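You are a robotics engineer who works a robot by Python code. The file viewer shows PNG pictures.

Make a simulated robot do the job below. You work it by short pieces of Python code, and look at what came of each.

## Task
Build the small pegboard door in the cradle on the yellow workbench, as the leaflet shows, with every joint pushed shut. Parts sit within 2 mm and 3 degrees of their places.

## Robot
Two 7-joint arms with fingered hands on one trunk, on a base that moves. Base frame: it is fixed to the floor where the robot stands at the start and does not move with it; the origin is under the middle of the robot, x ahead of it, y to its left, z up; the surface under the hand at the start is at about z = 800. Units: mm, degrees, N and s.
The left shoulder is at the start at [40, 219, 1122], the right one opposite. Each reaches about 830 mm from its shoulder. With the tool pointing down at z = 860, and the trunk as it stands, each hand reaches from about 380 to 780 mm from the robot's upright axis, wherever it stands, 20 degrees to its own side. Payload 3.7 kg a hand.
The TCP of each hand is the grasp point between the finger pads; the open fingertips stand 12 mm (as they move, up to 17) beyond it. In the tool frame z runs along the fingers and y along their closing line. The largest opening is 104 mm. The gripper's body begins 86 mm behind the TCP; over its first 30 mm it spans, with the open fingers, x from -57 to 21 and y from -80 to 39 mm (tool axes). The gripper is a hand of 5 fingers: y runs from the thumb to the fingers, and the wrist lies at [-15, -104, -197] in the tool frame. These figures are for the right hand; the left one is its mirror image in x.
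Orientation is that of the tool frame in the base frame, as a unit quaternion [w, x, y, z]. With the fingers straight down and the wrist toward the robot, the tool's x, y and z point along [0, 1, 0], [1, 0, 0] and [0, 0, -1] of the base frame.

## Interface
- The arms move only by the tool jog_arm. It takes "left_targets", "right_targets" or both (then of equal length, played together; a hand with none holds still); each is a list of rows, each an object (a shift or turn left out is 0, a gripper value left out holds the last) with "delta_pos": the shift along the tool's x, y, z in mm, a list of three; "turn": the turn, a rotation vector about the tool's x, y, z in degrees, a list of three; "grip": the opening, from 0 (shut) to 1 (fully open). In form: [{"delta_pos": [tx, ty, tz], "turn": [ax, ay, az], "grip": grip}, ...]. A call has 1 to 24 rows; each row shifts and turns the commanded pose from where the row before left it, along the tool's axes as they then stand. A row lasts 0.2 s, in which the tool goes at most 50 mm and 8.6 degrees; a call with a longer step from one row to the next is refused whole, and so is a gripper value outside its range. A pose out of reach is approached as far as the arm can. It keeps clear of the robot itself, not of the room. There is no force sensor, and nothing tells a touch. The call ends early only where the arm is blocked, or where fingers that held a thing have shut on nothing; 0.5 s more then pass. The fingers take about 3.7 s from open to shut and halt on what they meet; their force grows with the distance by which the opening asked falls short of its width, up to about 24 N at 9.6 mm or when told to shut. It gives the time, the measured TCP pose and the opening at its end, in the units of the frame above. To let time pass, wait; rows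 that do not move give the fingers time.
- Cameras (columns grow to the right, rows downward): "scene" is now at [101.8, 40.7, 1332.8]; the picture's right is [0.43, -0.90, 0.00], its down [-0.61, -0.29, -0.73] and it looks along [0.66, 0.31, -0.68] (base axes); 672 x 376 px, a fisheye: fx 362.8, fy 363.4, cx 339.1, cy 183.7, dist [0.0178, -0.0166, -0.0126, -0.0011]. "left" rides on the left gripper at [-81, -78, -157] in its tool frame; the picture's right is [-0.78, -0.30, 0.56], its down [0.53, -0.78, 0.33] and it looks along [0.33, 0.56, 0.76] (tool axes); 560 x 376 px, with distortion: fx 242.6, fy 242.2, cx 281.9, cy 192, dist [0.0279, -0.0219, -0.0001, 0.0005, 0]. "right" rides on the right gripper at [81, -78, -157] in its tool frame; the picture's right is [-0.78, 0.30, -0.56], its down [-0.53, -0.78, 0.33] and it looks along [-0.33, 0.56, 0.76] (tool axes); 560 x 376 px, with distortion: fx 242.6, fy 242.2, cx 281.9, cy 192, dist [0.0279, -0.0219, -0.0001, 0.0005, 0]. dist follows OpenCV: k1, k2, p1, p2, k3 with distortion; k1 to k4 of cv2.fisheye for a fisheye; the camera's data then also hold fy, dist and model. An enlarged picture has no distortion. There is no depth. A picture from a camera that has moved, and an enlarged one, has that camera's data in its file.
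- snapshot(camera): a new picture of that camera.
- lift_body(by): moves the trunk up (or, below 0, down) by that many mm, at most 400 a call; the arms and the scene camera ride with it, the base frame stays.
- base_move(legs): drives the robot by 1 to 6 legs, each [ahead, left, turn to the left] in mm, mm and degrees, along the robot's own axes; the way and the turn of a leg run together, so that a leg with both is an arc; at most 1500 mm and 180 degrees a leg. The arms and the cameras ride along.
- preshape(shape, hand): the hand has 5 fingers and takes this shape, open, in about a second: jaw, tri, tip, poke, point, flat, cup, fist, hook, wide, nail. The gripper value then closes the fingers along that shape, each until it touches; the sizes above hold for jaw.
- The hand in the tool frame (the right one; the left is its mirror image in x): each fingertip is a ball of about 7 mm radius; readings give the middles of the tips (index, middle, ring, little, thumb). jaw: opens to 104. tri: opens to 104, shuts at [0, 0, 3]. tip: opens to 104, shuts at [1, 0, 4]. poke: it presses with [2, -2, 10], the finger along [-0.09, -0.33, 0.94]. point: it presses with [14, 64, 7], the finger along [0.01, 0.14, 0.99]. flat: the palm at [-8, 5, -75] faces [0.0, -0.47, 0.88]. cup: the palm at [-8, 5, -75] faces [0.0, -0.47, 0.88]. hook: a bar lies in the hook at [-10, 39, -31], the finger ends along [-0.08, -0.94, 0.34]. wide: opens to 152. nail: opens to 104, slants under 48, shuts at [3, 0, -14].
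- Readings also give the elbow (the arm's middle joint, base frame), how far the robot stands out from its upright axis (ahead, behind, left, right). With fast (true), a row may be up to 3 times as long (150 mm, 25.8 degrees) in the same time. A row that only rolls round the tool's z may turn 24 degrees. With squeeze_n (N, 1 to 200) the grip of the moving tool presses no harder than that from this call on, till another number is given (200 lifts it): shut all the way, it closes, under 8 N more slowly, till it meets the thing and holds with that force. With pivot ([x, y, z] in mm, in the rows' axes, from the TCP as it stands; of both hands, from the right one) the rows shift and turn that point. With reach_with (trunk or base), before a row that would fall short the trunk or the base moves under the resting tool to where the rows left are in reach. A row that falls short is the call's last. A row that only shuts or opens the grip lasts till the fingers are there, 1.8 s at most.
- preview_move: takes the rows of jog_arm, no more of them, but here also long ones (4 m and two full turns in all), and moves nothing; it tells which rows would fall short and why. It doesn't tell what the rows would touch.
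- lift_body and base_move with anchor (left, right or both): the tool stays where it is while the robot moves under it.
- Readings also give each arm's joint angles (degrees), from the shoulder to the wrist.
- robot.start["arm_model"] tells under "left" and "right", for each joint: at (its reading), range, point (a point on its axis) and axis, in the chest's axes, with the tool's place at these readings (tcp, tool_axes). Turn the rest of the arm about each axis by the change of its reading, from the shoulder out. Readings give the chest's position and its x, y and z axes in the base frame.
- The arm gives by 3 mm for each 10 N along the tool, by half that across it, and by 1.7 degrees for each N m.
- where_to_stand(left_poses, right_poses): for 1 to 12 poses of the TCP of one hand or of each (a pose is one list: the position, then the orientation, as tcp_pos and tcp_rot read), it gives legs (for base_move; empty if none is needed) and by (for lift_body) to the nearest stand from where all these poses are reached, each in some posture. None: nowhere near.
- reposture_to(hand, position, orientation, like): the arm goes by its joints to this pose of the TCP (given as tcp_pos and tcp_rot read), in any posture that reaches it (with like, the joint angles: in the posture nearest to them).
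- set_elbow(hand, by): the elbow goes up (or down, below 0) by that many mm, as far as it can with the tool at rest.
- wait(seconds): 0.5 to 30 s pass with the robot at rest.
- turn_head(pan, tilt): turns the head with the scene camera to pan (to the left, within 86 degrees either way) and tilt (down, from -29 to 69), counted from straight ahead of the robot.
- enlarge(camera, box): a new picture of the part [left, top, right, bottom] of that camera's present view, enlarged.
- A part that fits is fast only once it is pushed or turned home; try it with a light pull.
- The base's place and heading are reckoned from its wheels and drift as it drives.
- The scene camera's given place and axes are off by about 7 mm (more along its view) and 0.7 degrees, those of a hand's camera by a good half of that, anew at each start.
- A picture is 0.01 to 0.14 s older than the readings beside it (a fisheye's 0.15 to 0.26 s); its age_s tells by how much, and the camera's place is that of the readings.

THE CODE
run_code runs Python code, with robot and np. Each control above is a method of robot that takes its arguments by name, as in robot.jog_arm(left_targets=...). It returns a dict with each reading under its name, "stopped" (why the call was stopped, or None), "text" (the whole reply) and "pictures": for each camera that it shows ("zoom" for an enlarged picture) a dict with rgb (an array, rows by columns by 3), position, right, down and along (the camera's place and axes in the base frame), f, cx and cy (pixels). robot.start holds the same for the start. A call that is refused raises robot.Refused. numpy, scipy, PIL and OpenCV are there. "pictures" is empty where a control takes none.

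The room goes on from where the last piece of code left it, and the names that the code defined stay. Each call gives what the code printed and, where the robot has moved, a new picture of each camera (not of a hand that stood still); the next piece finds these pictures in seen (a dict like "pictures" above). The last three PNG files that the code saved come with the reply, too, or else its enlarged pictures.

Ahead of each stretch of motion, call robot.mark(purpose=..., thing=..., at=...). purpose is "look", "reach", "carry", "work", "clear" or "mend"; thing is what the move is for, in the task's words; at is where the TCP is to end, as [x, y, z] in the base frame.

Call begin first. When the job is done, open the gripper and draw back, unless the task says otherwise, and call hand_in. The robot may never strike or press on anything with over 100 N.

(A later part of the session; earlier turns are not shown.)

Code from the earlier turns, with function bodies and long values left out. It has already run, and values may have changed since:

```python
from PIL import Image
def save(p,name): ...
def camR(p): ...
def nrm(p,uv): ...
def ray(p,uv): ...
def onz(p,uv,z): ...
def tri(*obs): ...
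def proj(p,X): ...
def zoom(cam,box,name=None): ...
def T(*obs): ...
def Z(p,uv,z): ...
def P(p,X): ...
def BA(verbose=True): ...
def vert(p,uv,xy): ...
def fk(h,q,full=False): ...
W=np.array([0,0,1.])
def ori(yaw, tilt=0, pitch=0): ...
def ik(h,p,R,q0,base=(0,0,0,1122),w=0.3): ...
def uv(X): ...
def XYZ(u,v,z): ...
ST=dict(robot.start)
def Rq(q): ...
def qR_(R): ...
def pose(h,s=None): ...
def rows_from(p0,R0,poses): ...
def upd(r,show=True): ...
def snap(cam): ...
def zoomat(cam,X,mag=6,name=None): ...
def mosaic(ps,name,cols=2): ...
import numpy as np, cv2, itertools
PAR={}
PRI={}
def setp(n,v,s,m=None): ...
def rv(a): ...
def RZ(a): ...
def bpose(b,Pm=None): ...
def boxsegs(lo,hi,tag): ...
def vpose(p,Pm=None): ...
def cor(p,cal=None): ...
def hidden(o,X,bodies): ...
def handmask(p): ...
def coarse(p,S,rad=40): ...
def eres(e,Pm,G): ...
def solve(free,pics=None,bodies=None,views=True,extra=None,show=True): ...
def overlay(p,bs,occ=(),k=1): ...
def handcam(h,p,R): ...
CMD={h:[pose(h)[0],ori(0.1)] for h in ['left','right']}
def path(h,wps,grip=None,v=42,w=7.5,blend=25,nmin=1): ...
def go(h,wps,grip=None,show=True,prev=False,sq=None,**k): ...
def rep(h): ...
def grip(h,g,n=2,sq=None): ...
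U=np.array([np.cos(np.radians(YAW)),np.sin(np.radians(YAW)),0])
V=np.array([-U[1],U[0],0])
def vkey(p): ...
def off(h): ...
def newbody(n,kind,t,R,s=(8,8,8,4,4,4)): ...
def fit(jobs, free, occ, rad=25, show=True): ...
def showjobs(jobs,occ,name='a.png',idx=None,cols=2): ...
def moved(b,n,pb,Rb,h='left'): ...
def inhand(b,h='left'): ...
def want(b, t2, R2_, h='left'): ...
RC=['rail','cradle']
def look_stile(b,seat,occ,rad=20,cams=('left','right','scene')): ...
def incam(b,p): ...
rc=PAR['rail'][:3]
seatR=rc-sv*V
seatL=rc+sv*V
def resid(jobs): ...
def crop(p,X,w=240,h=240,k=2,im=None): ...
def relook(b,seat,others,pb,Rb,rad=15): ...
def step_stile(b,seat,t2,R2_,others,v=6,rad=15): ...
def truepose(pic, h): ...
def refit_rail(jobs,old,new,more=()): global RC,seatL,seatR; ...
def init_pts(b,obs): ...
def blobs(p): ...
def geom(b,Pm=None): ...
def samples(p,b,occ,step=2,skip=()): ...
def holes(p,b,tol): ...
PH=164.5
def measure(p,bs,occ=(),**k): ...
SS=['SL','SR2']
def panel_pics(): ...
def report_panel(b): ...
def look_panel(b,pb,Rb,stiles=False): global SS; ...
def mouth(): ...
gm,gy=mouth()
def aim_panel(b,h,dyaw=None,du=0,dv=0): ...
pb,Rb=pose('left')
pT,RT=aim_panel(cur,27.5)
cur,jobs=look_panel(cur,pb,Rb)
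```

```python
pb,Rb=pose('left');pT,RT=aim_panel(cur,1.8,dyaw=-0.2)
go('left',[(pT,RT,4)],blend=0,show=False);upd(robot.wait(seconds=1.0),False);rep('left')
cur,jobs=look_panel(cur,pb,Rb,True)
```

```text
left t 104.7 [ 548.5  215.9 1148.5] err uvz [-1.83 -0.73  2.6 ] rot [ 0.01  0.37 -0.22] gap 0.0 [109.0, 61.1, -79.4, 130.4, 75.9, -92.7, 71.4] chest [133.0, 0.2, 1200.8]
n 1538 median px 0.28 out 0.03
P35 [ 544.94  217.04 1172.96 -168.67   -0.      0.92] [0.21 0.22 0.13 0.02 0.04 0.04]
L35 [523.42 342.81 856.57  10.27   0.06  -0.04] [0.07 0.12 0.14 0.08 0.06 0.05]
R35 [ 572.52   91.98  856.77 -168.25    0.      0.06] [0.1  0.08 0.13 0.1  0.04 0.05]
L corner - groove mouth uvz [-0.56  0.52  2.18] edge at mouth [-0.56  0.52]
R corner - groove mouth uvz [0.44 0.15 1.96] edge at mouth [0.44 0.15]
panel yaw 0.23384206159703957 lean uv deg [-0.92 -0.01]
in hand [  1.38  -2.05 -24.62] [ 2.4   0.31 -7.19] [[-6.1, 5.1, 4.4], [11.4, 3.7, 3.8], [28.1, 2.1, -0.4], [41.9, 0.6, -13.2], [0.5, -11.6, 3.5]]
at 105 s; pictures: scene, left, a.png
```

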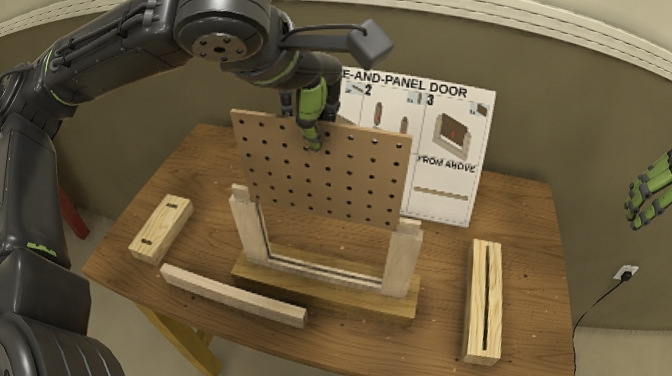

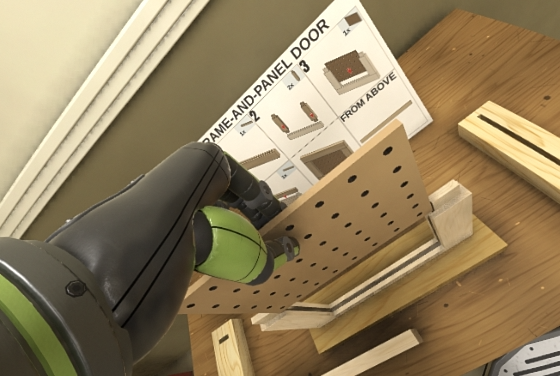

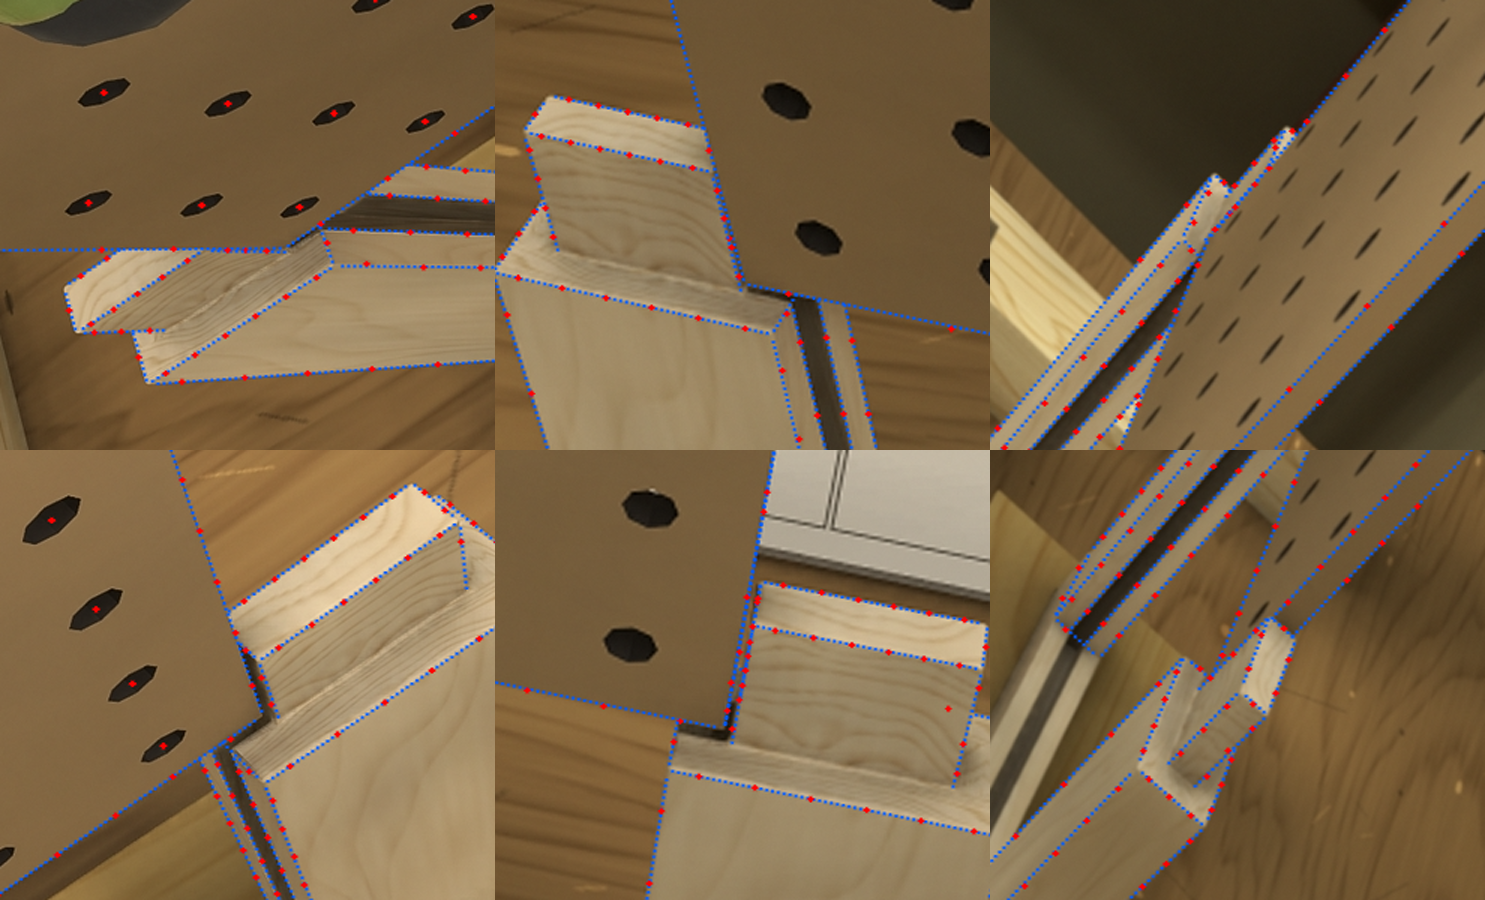

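```python
gm,gy=mouth()
pb,Rb=pose('left');pT,RT=aim_panel(cur,1.5,dyaw=-0.3)
go('left',[(pT,RT,0.4),(pT-5*W,RT,1.3)],blend=0,show=False);upd(robot.wait(seconds=0.7),False);rep('left')
cur,jobs=look_panel(cur,pb,Rb,True)
```

```text
left t 107.0 [ 547.8  214.6 1143.4] err uvz [-2.82 -1.54  3.07] rot [ 0.02  0.37 -0.08] gap 0.0 [108.3, 61.3, -79.7, 130.9, 75.1, -92.3, 71.8] chest [133.0, 0.2, 1200.8]
n 1542 median px 0.25 out 0.03
P36 [ 545.07  216.65 1167.19 -168.64    0.25    0.96] [0.21 0.21 0.13 0.02 0.04 0.04]
L36 [523.43 342.83 856.6   10.29   0.08  -0.07] [0.07 0.12 0.14 0.08 0.06 0.05]
R36 [ 572.59   91.95  856.79 -168.28    0.     -0.06] [0.09 0.08 0.13 0.1  0.04 0.05]
L corner - groove mouth uvz [-0.39 -0.59 -4.1 ] edge at mouth [-0.46 -0.57]
R corner - groove mouth uvz [ 0.3  -0.95 -3.33] edge at mouth [ 0.25 -0.93]
panel yaw 0.2632776513634898 lean uv deg [-0.96  0.25]
in hand [  2.22  -1.2  -23.91] [ 2.34  0.06 -7.39] [[-6.1, 5.1, 4.4], [11.4, 3.7, 3.8], [27.2, 1.9, 1.7], [41.9, 0.6, -13.2], [0.5, -11.6, 3.5]]
at 107 s; pictures: scene, left, a.png
```

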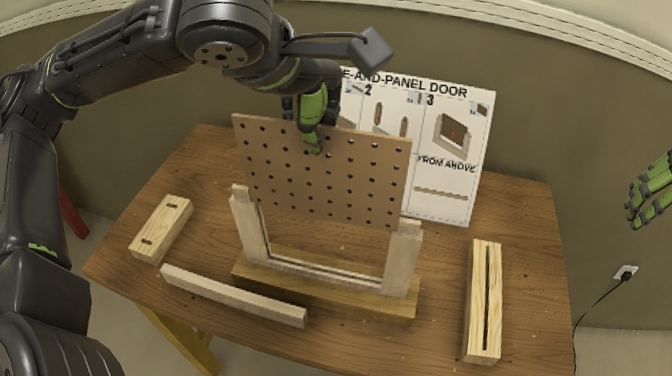

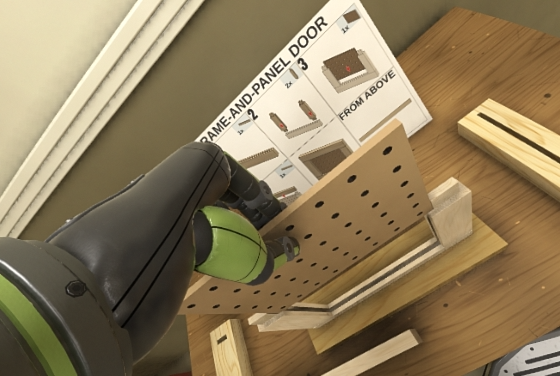

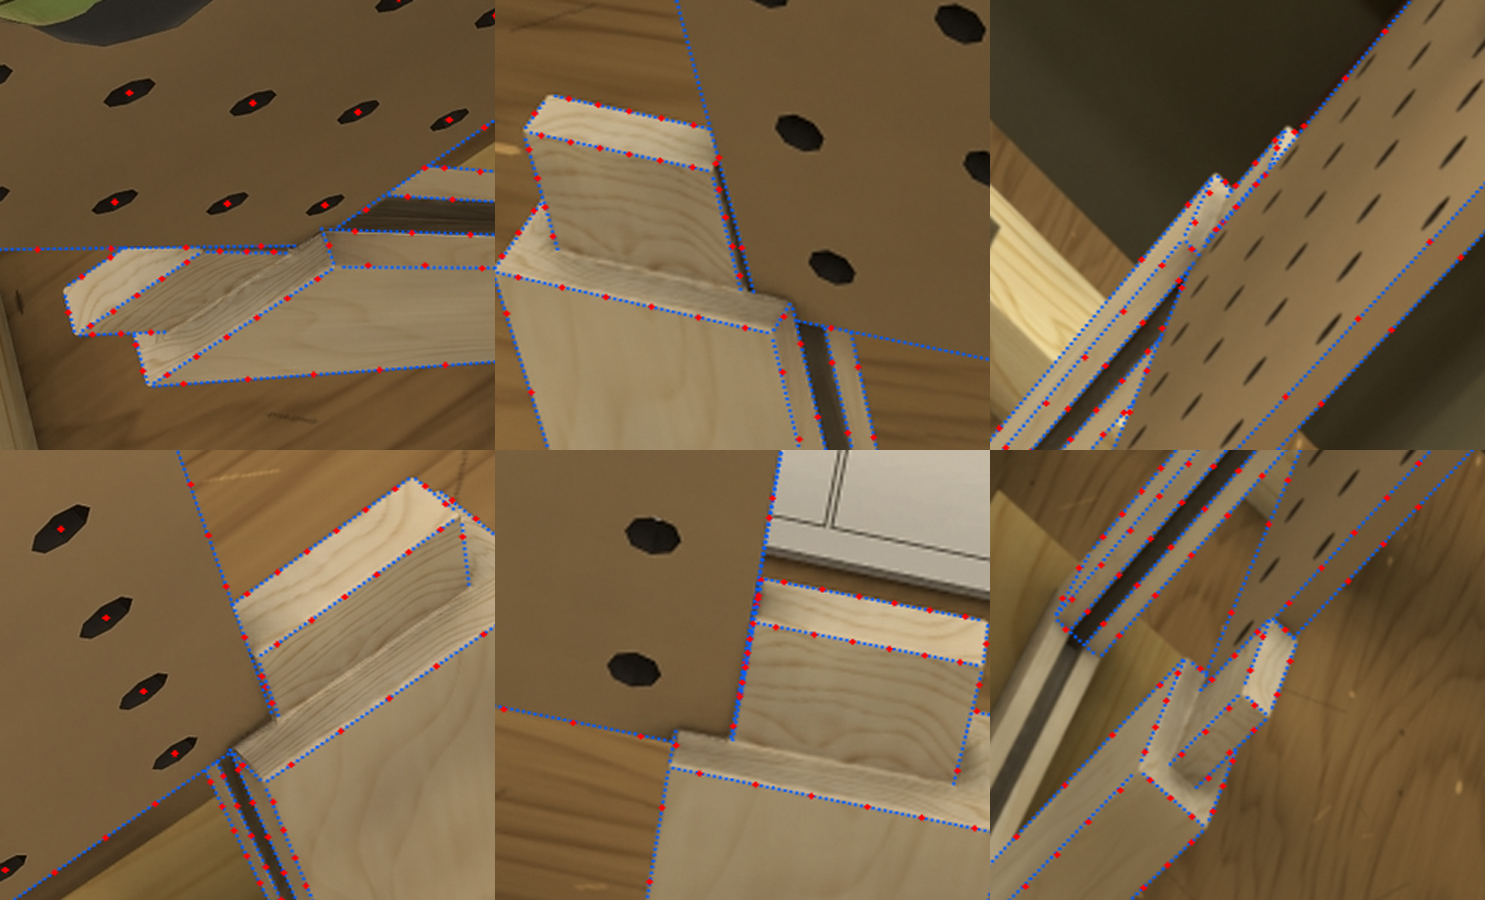

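```python
pb,Rb=pose('left');pT,RT=want(cur,gm+(PH-15)*W,RZ(gy+180))
robot.mark(purpose='work',thing='pegboard panel: slide it down the grooves',at=[float(x) for x in pT+off('left')-142*W])
go('left',[(pT,RT,4),(pT-35*W,RT,8),(pT-131*W,RT,12)],blend=0,show=False);upd(robot.wait(seconds=0.7),False);rep('left')
cur,jobs=look_panel(cur,pb,Rb,True)
```

```text
left t 111.5 [ 550.1  215.3 1001. ] err uvz [-2.66 -1.49  3.  ] rot [ 0.32  0.22 -0.27] gap 0.0 [90.2, 64.4, -92.1, 136.7, 49.7, -80.1, 79.7] chest [133.0, 0.2, 1201.1]
n 1074 median px 0.26 out 0.04
P37 [ 547.24  217.74 1024.96 -168.8     0.33   -0.  ] [0.15 0.15 0.13 0.04 0.05 0.05]
L37 [523.44 342.82 856.44  10.78   0.06  -0.1 ] [0.1  0.16 0.18 0.08 0.07 0.06]
R37 [ 572.6    92.06  856.66 -168.26    0.01    0.1 ] [0.11 0.09 0.13 0.09 0.04 0.05]
L corner - groove mouth uvz [  -0.57   -0.21 -146.36] edge at mouth [-0.56  0.63]
R corner - groove mouth uvz [  -0.06   -0.65 -145.31] edge at mouth [-0.06  0.19]
panel yaw 0.09787967308883516 lean uv deg [0.   0.33]
in hand [  2.78  -1.68 -24.03] [ 2.45 -0.58 -7.72] [[-6.1, 5.1, 4.4], [11.4, 3.7, 3.8], [27.4, 1.3, 0.3], [41.9, 0.6, -13.2], [0.5, -11.6, 3.5]]
at 111 s; pictures: scene, left, a.png
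```

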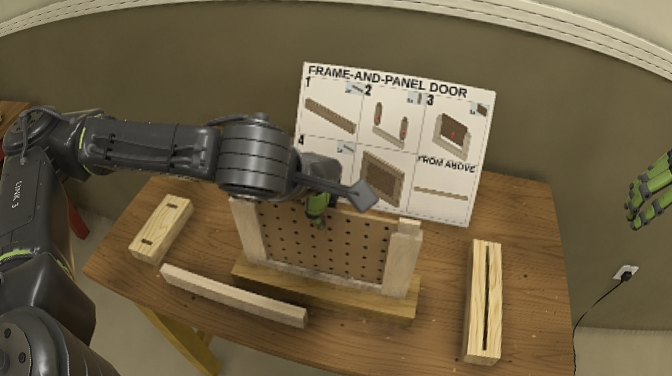

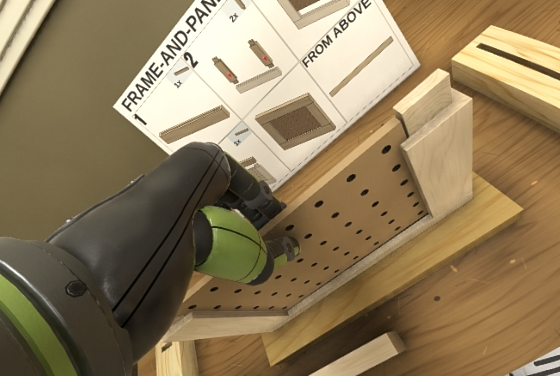

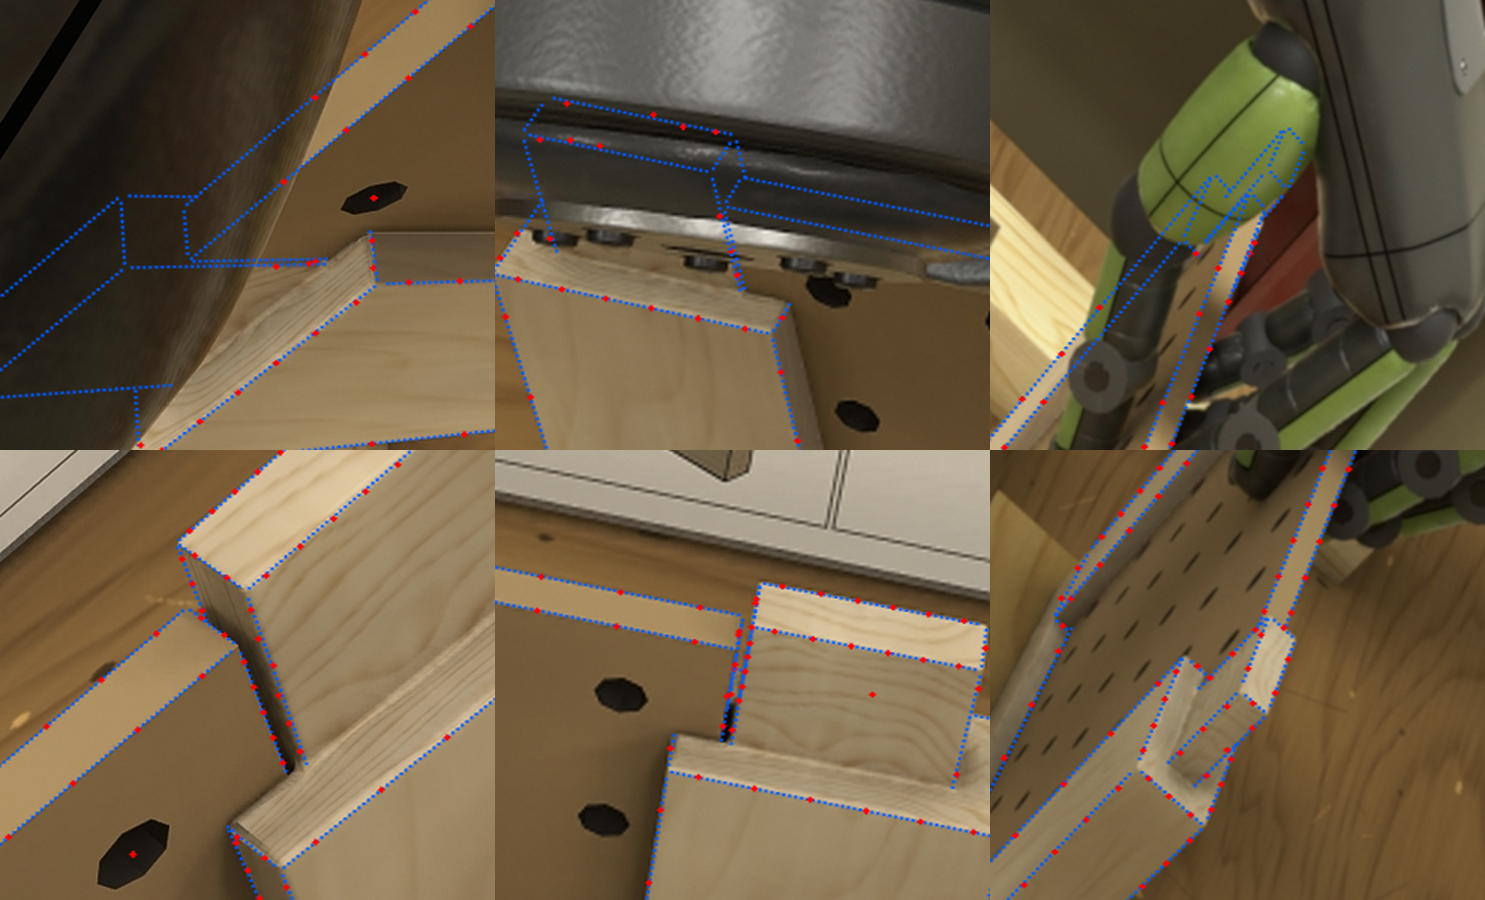

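```python
pb,Rb=pose('left');p0,RT=CMD['left']
go('left',[(p0-2*W+0.6*U-0.3*V,RT,2),(p0-14.5*W+0.6*U-0.3*V,RT,2.5)],blend=0,show=False);upd(robot.wait(seconds=0.7),False);rep('left')
cur,jobs=look_panel(cur,pb,Rb,True);print('bottom below rail top',rc[2]-(PAR[cur][2]-PH))
```

```text
left t 114.0 [550.8 214.8 989. ] err uvz [-2.67 -1.81  5.5 ] rot [ 0.2  -0.01 -0.36] gap 0.0 [88.3, 64.1, -92.9, 136.3, 47.0, -79.2, 80.5] chest [131.0, -1.4, 1201.9]
n 996 median px 0.23 out 0.03
P38 [ 548.15  216.48 1013.55 -168.72   -0.08   -0.05] [0.15 0.15 0.16 0.04 0.05 0.06]
L38 [523.43 342.85 856.36  10.85   0.04   0.05] [0.1  0.16 0.18 0.08 0.08 0.07]
R38 [ 572.71   92.03  856.74 -168.44   -0.03    0.03] [0.1  0.09 0.14 0.09 0.04 0.05]
L corner - groove mouth uvz [  -0.63   -0.53 -156.89] edge at mouth [-0.49 -0.76]
R corner - groove mouth uvz [   0.28   -0.75 -157.62] edge at mouth [ 0.41 -0.97]
panel yaw 0.18251573634514706 lean uv deg [ 0.05 -0.08]
in hand [  1.97  -1.39 -24.63] [ 2.76 -0.06 -7.88] [[-6.1, 5.1, 4.4], [11.4, 3.7, 3.8], [27.4, 1.3, 0.3], [41.9, 0.6, -13.2], [0.5, -11.6, 3.5]]
bottom below rail top 7.234930060229317
at 114 s; pictures: scene, left, a.png
```

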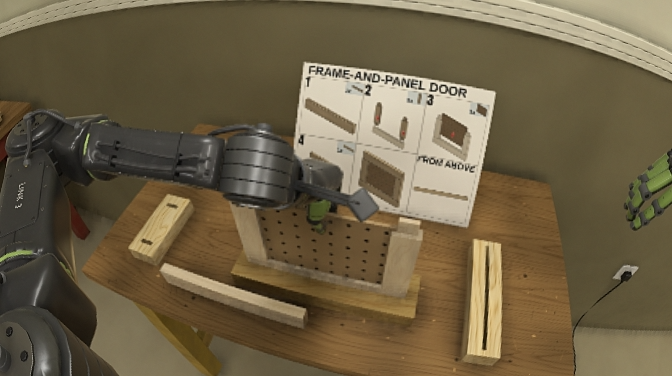

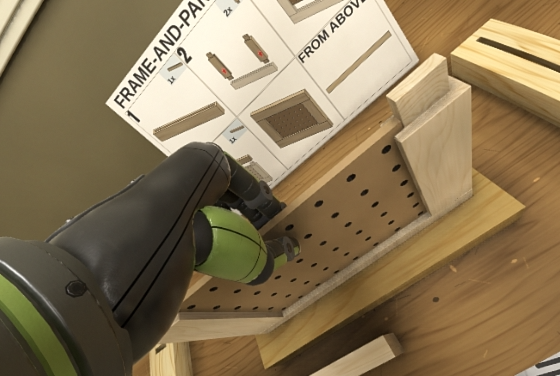

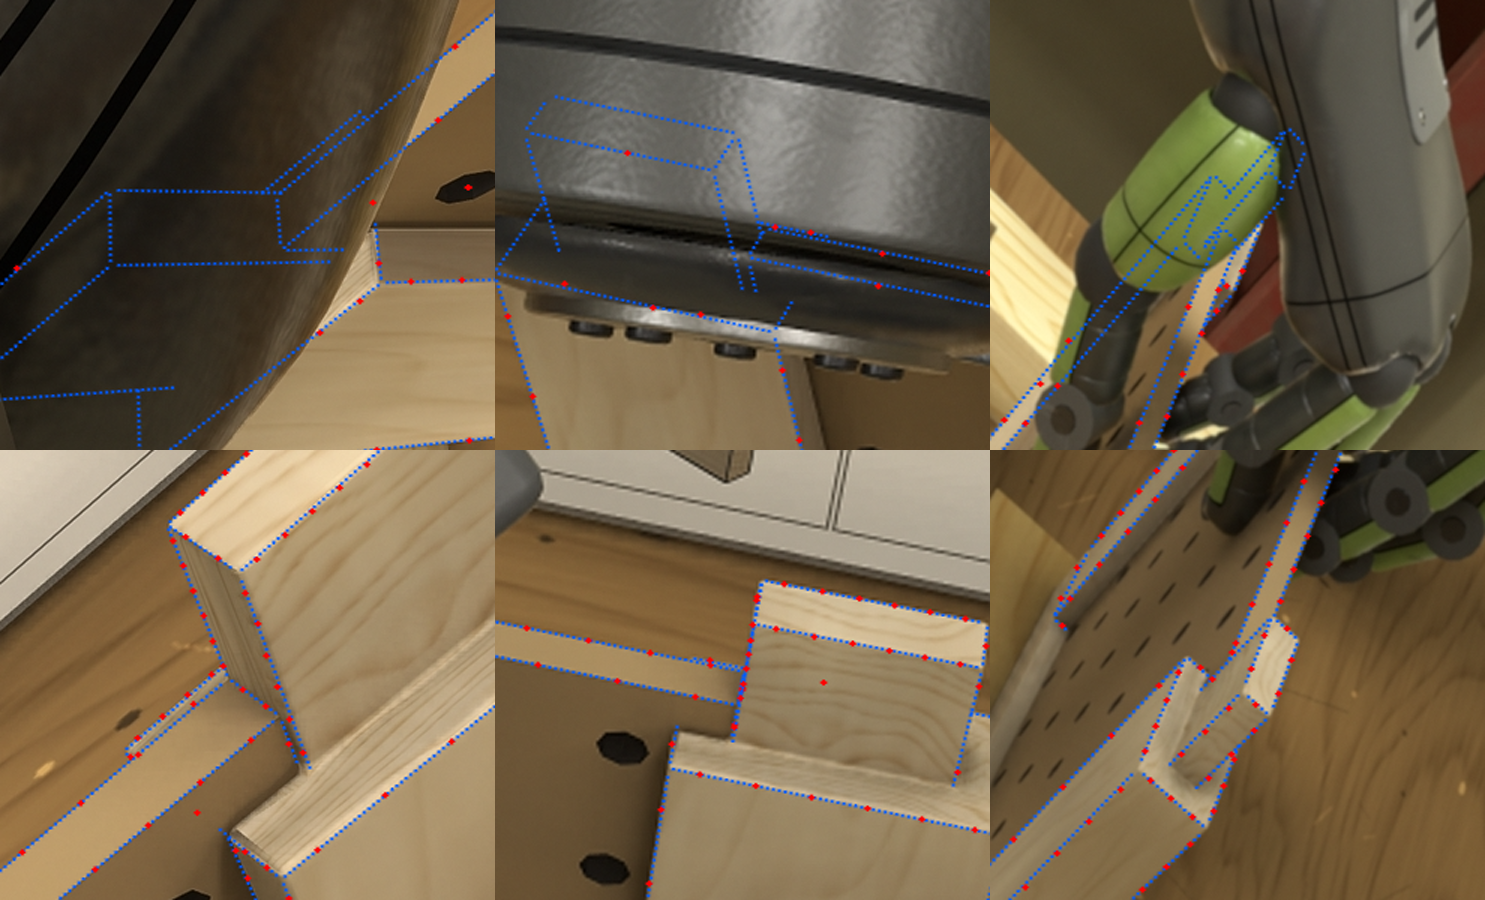

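```python
p0,RT=CMD['left']
robot.mark(purpose='clear',thing='pegboard panel',at=[float(x) for x in p0+75*W])
go('left',[(p0+2*W+0.7*V,RT,2)],show=False)
r=grip('left',0.28,1)
p,R=pose('left');z=zoomat('right',p+25*W,5)
im=cv2.resize(z['rgb'].astype(np.uint8),None,fx=2.5,fy=2.5,interpolation=cv2.INTER_CUBIC)
im=(255*(im/255.)**0.7).astype(np.uint8)
jb=[(zoomat('right',rc-30*V,4),RC+SS,[]),(zoomat('right',seatR+150*W,6),RC+SS,[])];fit(jb,[],RC+SS+[cur],show=False)
for y in range(-40,61,10):
    for zz_ in range(-50,21,10):
        q=P(z,p+R@np.array([-6,y,zz_]))[0]*2.5; cv2.circle(im,(int(q[0]),int(q[1])),2,(255,0,0) if (y and zz_) else (0,255,255),-1)
        if zz_==20 or y==60: cv2.putText(im,f'{y},{zz_}',(int(q[0])+4,int(q[1])),0,.45,(255,255,255),1)
Image.fromarray(im).save('a.png')
print(uv(PAR['top'][:3]),uv(PAR['cradle'][:3]))
```

```text
None
left t 116.0 [551.3 216.9 987.8] err uvz [-1.78 -0.55  2.3 ] rot [ 0.23  0.15 -0.27] gap 28.5 [88.2, 64.2, -92.9, 136.5, 47.0, -79.3, 80.5] chest [131.4, -1.1, 1201.9]
[[-6.2, 22.2, 4.3], [11.3, 21.6, 3.1], [26.7, 22.0, 0.8], [42.4, 23.9, -12.9], [0.3, -22.6, 3.2]]
[495.5  267.99 799.46] [579.5  107.59 837.12]
at 116 s; pictures: scene, left, a.png
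```

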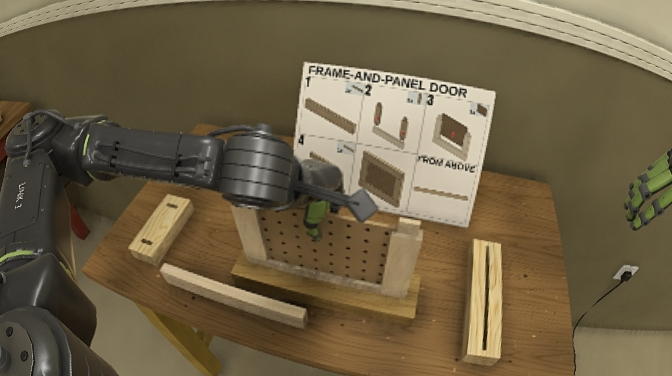

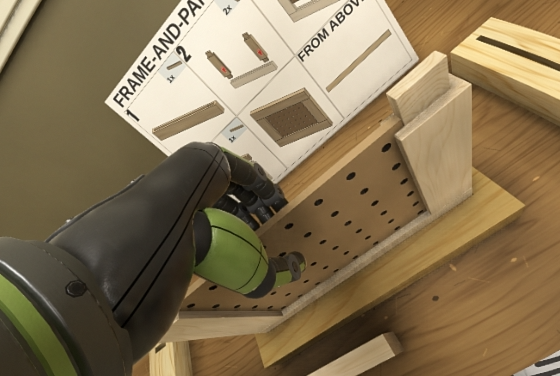

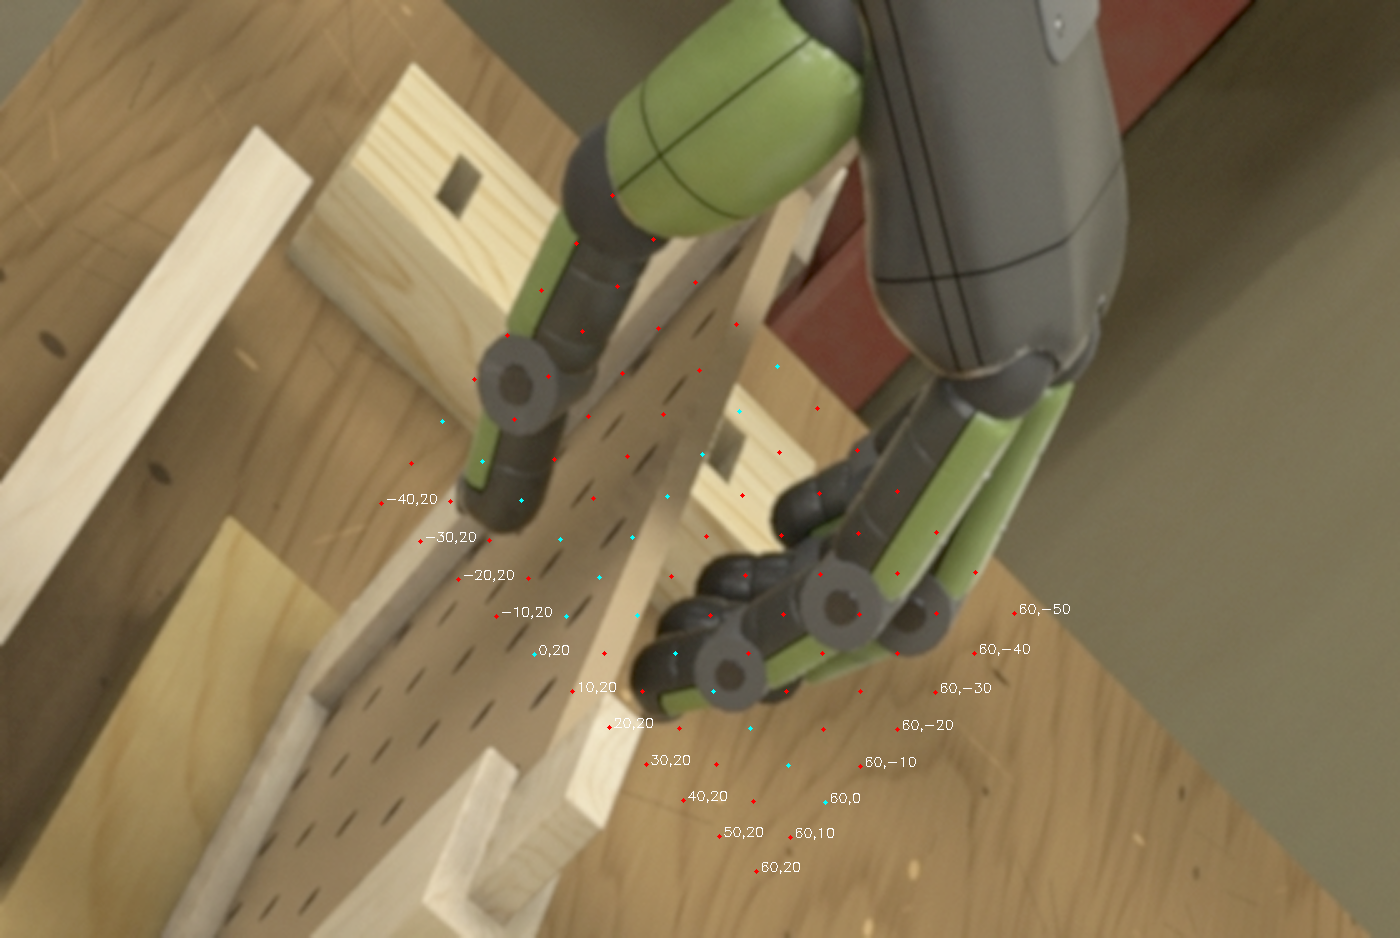

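```python
tt,Rt=bpose('top');gT=tt+Rt@np.array([-0.3,13.5,44.7-19]);RgT=ori(PAR['top'][3]-3)
robot.mark(purpose='reach',thing='top rail',at=[float(x) for x in gT])
oT=XYZ(-2.3,-1.3,2.2);p0,R0_=CMD['left']
wps=[(p0+70*W,R0_,25),(XYZ(535,230,1072)-oT,RgT),(XYZ(497,285,1045)-oT,RgT),(gT-oT+90*W,RgT),(gT-oT+45*W,RgT,20)]
tx=go('left',wps+[(gT-oT,RgT),(gT-oT+250*W,RgT),(XYZ(580,121,1075),RgT)],prev=True,blend=15);print(tx)
if 'every row' in tx[0]:
    r=go('left',wps,blend=15);upd(robot.wait(seconds=0.5),False)
```

```text
('left hand would fall short: row 5, 10, 11, 12 (row 5: joint 4 at its end (1 is at the shoulder); short by 49.0 mm and 0.0 degrees; another posture of the arm reaches the last pose; with reach_with the robot looks for a place from which the rows are in reach)\nleft fingertips at the last pose, as now bent (base frame): [[566.0, 226.0, 1073.0], [563.0, 243.0, 1073.0], [562.0, 259.0, 1076.0], [562.0, 274.0, 1090.0], [521.0, 226.0, 1074.0]]', 26)
at 116 s; pictures: scene
```

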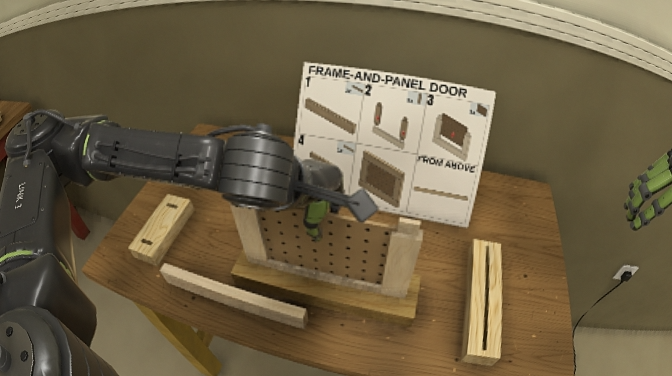

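```python
sh=np.array([90.,0,0])
print(go('left',[(p0+70*W,R0_,25),(gT-oT+150*W+sh,RgT),(gT-oT+sh,RgT),(gT-oT+250*W+sh,RgT),(XYZ(580,121,1075)+sh,RgT),(XYZ(580,121,1020)+sh,RgT)],prev=True,blend=15))
r=go('left',[(p0+70*W,R0_,25)])
pb,Rb=pose('left');pr,Rr=pose('right');b0=np.array(ST['robot x, y, heading'])
r=upd(robot.base_move(legs=[[-90,0,0]]));upd(robot.wait(seconds=0.5),False)
b1=np.array(ST['robot x, y, heading']);print(b1-b0,pose('left')[0]-pb)
for h,pp in [('left',pb),('right',pr)]: CMD[h]=[CMD[h][0]+pose(h)[0]-pp,RZ(b1[2]-b0[2])@CMD[h][1]]
```

```text
('every row is in reach\nleft fingertips at the last pose, as now bent (base frame): [[656.0, 225.0, 1018.0], [653.0, 242.0, 1018.0], [652.0, 258.0, 1021.0], [652.0, 273.0, 1035.0], [610.0, 226.0, 1019.0]]', 24)
left t 117.2 [ 550.8  216.5 1058.3] err uvz [-2.35 -0.84  2.8 ] rot [ 0.13  0.08 -0.28] gap 28.8 [97.9, 64.1, -87.1, 135.7, 61.0, -84.5, 75.9] chest [133.4, -0.1, 1202.2]
stopped: None t 118.9 chest [40.1, -1.7, 1203.7] [41.7, -2.9, 0.1]
left [460.9, 216.5, 1058.4] [0.014, 0.686, 0.727, 0.019] gap 28.8 [97.8, 64.0, -87.2, 135.5, 61.0, -84.4, 75.8]
right [535.3, -261.9, 1126.1] [0.001, -0.095, 0.995, 0.0] gap 103.6 [106.5, 49.1, -94.4, 70.0, -46.2, 92.8, 104.8]
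[-88.7  -3.1   0. ] [-89.4  -0.1  -0.2]
at 119 s; pictures: scene, right, left
```

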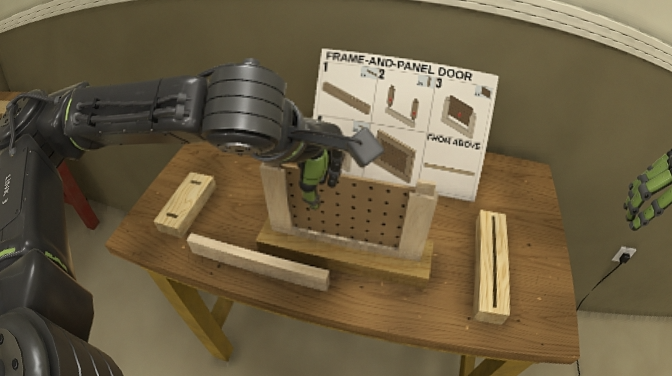

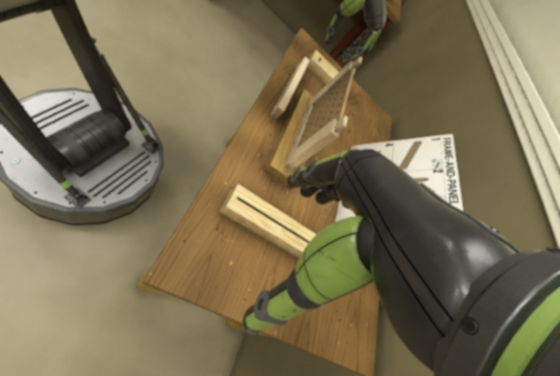

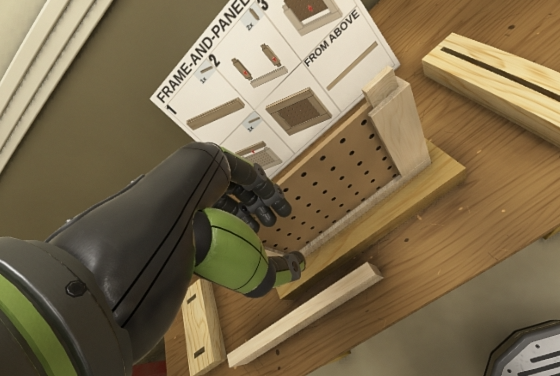

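```python
PN_=cur;FR=RC+SS+[PN_];occ=FR+['top','hold','phold']
tt=PAR['top'][:3]
ps=[(zoomat('left',tt+20*W,2.5),['top','cradle']),(zoomat('left',seatR+60*W,2.5),['cradle',SS[1]]),(zoomat('left',PAR['phold'][:3]+60*U,4),['phold']),
    (zoomat('scene',tt+20*W,3),['top','cradle']),(zoomat('scene',seatR+40*W,4),['cradle',SS[1]]),(zoomat('scene',PAR['hold'][:3],5),['hold']),(zoomat('scene',PAR['phold'][:3],4),['phold']),
    (zoomat('right',tt+20*W,4),['top','cradle']),(zoomat('right',PAR['phold'][:3]-60*U,4),['phold'])]
setp('drift',[0,0,0],[3,3,.3])
for p,bs in ps: p['old']=True; print(measure(p,bs,occ,rad=25,search=4),end='')
solve(['drift'],[p for p,_ in ps],show=False)
for p,bs in ps: measure(p,bs,occ,search=2.5)
solve(['drift'],[p for p,_ in ps],show=2)
d=PAR['drift'].copy()
def und(X): return RZ(-d[2])@(np.array(X)-[d[0],d[1],0])
for b in occ:
    x=PAR[b].copy();x[:3]=und(x[:3]);x[3]-=d[2];setp(b,x,PRI[b][1])
rc,seatL,seatR=und(rc),und(seatL),und(seatR)
tt,Rt=bpose('top');gT=tt+Rt@np.array([-0.3,13.5,44.7-19]);RgT=ori(PAR['top'][3]-3)
oT=off('left');print(uv(oT))
wps=[(gT-oT+150*W-3*U,RgT),(gT-oT+42*W,RgT,25)]
tx=go('left',wps+[(gT-oT,RgT)],prev=True);print(tx)
if 'every row' in tx[0]:
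    r=go('left',wps,blend=30);upd(robot.wait(seconds=0.5),False)
```

```text
[0. 2.][1. 3.][1. 1.][-2.  2.][-1.  2.][-5.  1.][2. 2.][ 2. -3.][ 3. -3.]n 398 median px 0.16 out 0.01
drift [ 2.22 -0.43 -0.02] [0.53 0.61 0.06]
v_left_380.7_128.6_1211. [-0.01  0.   -0.64 -0.14 -0.02  0.02] [0.41 0.48 0.38 0.05 0.04 0.05]
v_right_471.7_-353.3_128 [-0.59 -0.36  0.17 -0.02 -0.2   0.11] [0.61 0.56 0.58 0.05 0.06 0.08]
v_scene_143.8_37.2_1414. [ 0.73 -0.69  2.29 -0.16 -0.11  0.02] [0.53 0.47 0.41 0.03 0.05 0.04]
[-2.35 -0.84  2.8 ]
('every row is in reach\nleft fingertips at the last pose, as now bent (base frame): [[453.0, 369.0, 821.0], [450.0, 386.0, 821.0], [449.0, 402.0, 824.0], [449.0, 417.0, 838.0], [407.0, 369.0, 822.0]]', 11)
left t 121.9 [430.6 371.7 866.6] err uvz [-1.42 -1.52  2.24] rot [ 0.34  0.12 -0.53] gap 28.8 [71.8, 87.5, -101.6, 124.8, 33.0, -47.0, 70.2] chest [42.1, 0.3, 1202.5]
at 122 s; pictures: scene, left, 854_zoom.png, 856_zoom.png, 858_zoom.png
```

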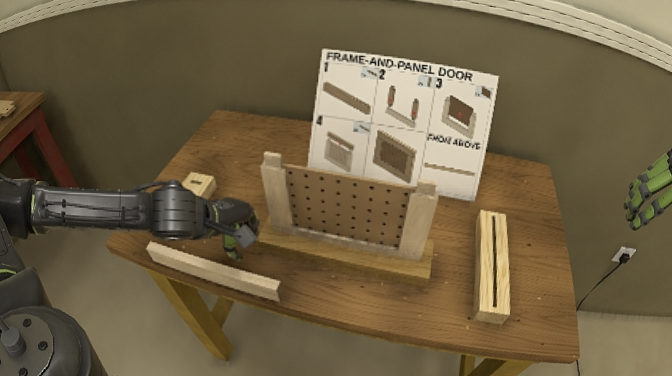

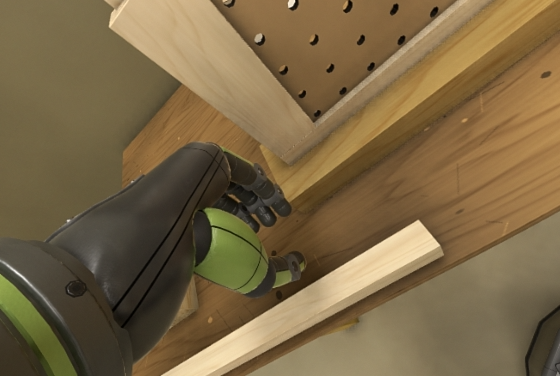

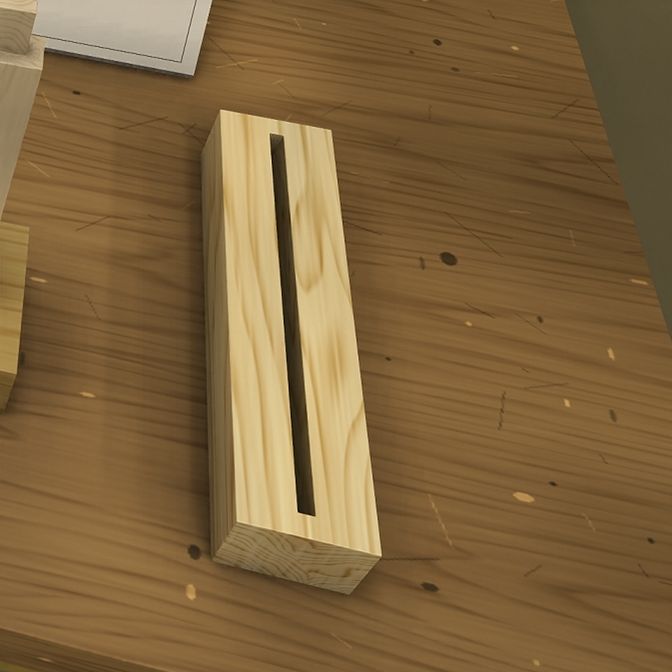

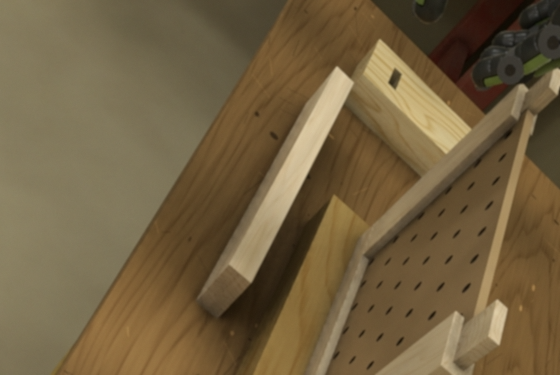

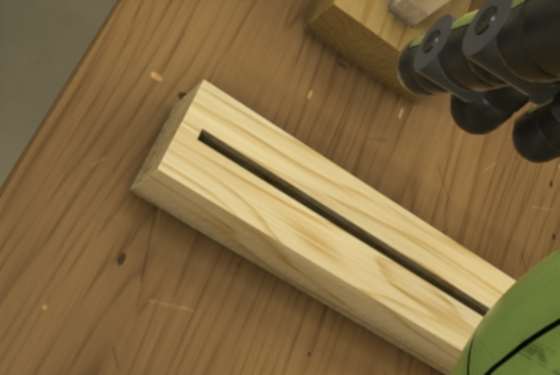

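```python
print(r['text'][:300])
S3=snap('scene');L3=snap('left')
a=Z(S3,(147,249),844.2);b=Z(S3,(279,288),844.2);print(uv(a),uv(b),uv(Z(L3,(440,246),844.2)))
z1_=zoom('scene',[135,225,215,305]);z2_=zoom('scene',[225,245,305,325]);z3_=zoom('left',[330,190,480,290]);z4_=zoomat('right',(a+b)/2,4)
mosaic([z1_,z2_,z3_,z4_],'a.png')
```

```text
time_s: 121.9
left_tcp_pos: [430.6, 371.7, 866.6]
left_tcp_rot: [-0.003, 0.664, 0.748, 0.001]
left_finger_gap: 28.8
left_shape: jaw
left_fingertips: [[-6.2, 22.2, 4.3], [11.3, 22.1, 3.1], [26.7, 22.0, 0.8], [42.4, 23.9, -12.9], [0.3, -22.6, 3.2]]
left_joint angles: [71.8, 87.5, -101.6, 124.8, 33.0, 
[436.86 495.79 844.2 ] [442.25 195.49 844.2 ] [435.18 197.95 844.2 ]
at 122 s; pictures: a.png
```

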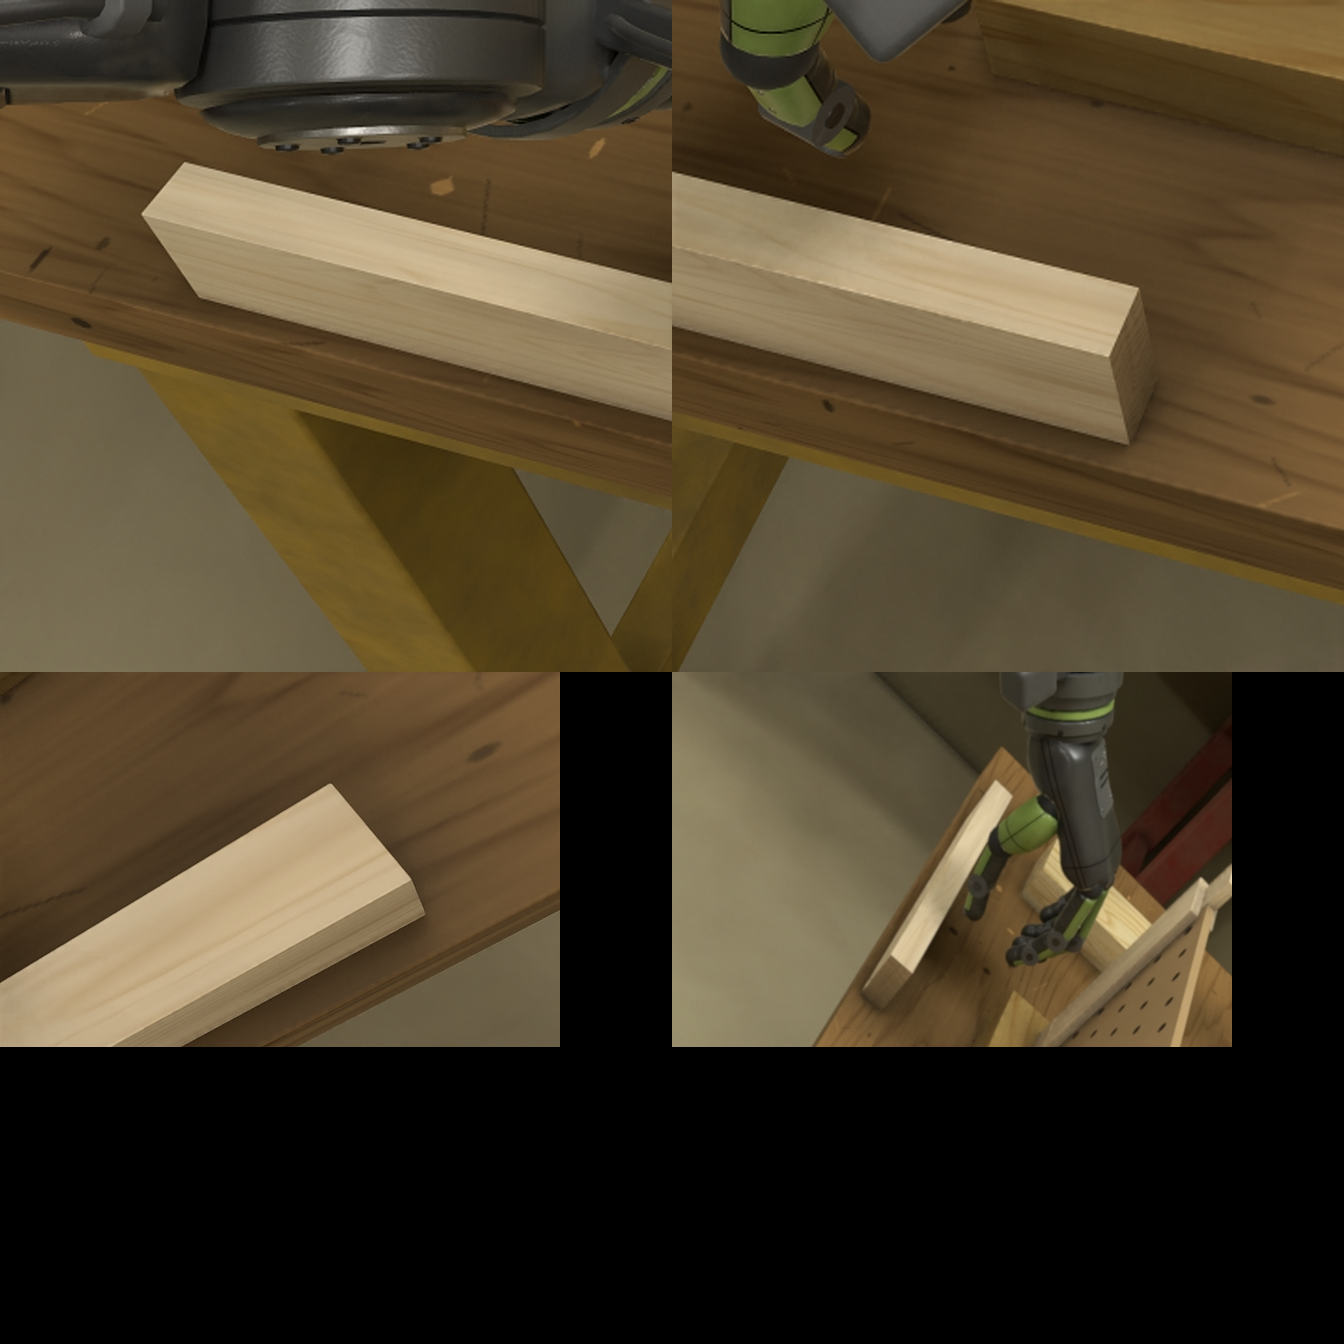

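```python
newbody('T1','top',XYZ(446,347,799.5),RZ(10.3),s=(10,10,1,4,.1,.1))
init_pts('T1',[(z1_,(-10,150.3,44.7),(141,213)),(z2_,(-10,-150.3,44.7),(437,357)),(z3_,(-10,-150.3,44.7),(411,207)),(z3_,(10,-150.3,44.7),(331,111)),(z2_,(-10,-150.3,0),(456,444))])
x=PAR['T1'].copy();x[4:]=0;x[2]=799.5;setp('T1',x,(10,10,1,4,.1,.1))
occ=FR+['T1','hold']
jobs=[(z1_,[],['T1']),(z2_,['cradle'],['T1']),(z3_,[],['T1']),(z4_,['cradle',SS[0]],['T1']),(zoomat('left',seatL-30*V-30*U,2.5),['cradle',SS[0],RC[0]],[]),(zoomat('left',PAR['T1'][:3]+44*W,2.5),[],['T1']),
      (zoomat('scene',seatR+40*W,4),['cradle',SS[1]],[]),(zoomat('scene',seatL+60*W,4),['cradle',SS[0]],[]),(zoomat('right',seatR+60*W,4),['cradle',SS[1]],[])]
fit(jobs,['T1'],occ,rad=12);resid(jobs);print(uv(PAR['T1'][:3]))
p,R=truepose(jobs[4][0],'left');oT=(p+pose('left')[0])/2-CMD['left'][0];print(uv(oT))
tt,Rt=bpose('T1');gT=tt+Rt@np.array([2,-3,44.7-20]);RgT=ori(PAR['T1'][3]-3.5)
robot.mark(purpose='reach',thing='top rail',at=[float(x) for x in gT])
wps=[(gT-oT+52*W,RgT,25)]
tx=go('left',wps+[(gT-oT,RgT),(gT-oT+100*W,RgT),(XYZ(495,230,1075),RgT),(XYZ(578,104,1075),RgT)],prev=True);print(tx)
if 'every row' in tx[0]:
    r=go('left',wps,grip=0.38);upd(robot.wait(seconds=0.5),False)
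```

```text
[371.31 427.31 800.27  10.81  -0.01  -0.77] 2.1460571893908877
n 388 median px 0.18 out 0.02
T1 [369.31 427.75 799.4   11.05   0.07   0.01] [0.13 0.13 0.23 0.03 0.05 0.07]
scene [-0.17  0.65  0.11 -0.06 -0.08  0.02] [('T1', 0.06)]
scene [-0.17  0.65  0.11 -0.06 -0.08  0.02] [('cradle', 0.09), ('T1', 0.06)]
left [-0.2   1.    0.44 -0.1   0.06 -0.11] [('T1', 0.08)]
right [-0.03 -0.83 -0.54  0.12 -0.03  0.04] [('cradle', 0.22), ('L38', 0.29), ('T1', 0.23)]
left [-0.2   1.    0.44 -0.1   0.06 -0.11] [('cradle', 0.32), ('L38', 0.36), ('rail3', 0.31)]
left [-0.2   1.    0.44 -0.1   0.06 -0.11] [('T1', 0.05)]
scene [-0.17  0.65  0.11 -0.06 -0.08  0.02] [('cradle', 0.14), ('R38', 0.32)]
scene [-0.17  0.65  0.11 -0.06 -0.08  0.02] [('cradle', 0.13), ('L38', 0.33)]
right [-0.03 -0.83 -0.54  0.12 -0.03  0.04] [('cradle', 0.16), ('R38', 0.38)]
[444.75 348.65 799.4 ]
[-1.62 -1.13  2.26]
('every row is in reach\nleft fingertips at the last pose, as now bent (base frame): [[567.0, 208.0, 1073.0], [565.0, 224.0, 1073.0], [563.0, 240.0, 1076.0], [563.0, 255.0, 1090.0], [522.0, 208.0, 1074.0]]', 17)
left t 123.9 [372.7 425.1 876.8] err uvz [-0.81 -1.35  2.96] rot [ 0.16 -0.02 -0.74] gap 37.5 [74.8, 103.2, -106.4, 127.5, 37.5, -37.3, 58.3] chest [42.9, 0.0, 1202.3]
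at 124 s; pictures: scene, left, 875_zoom.png, 877_zoom.png, 879_zoom.png
```

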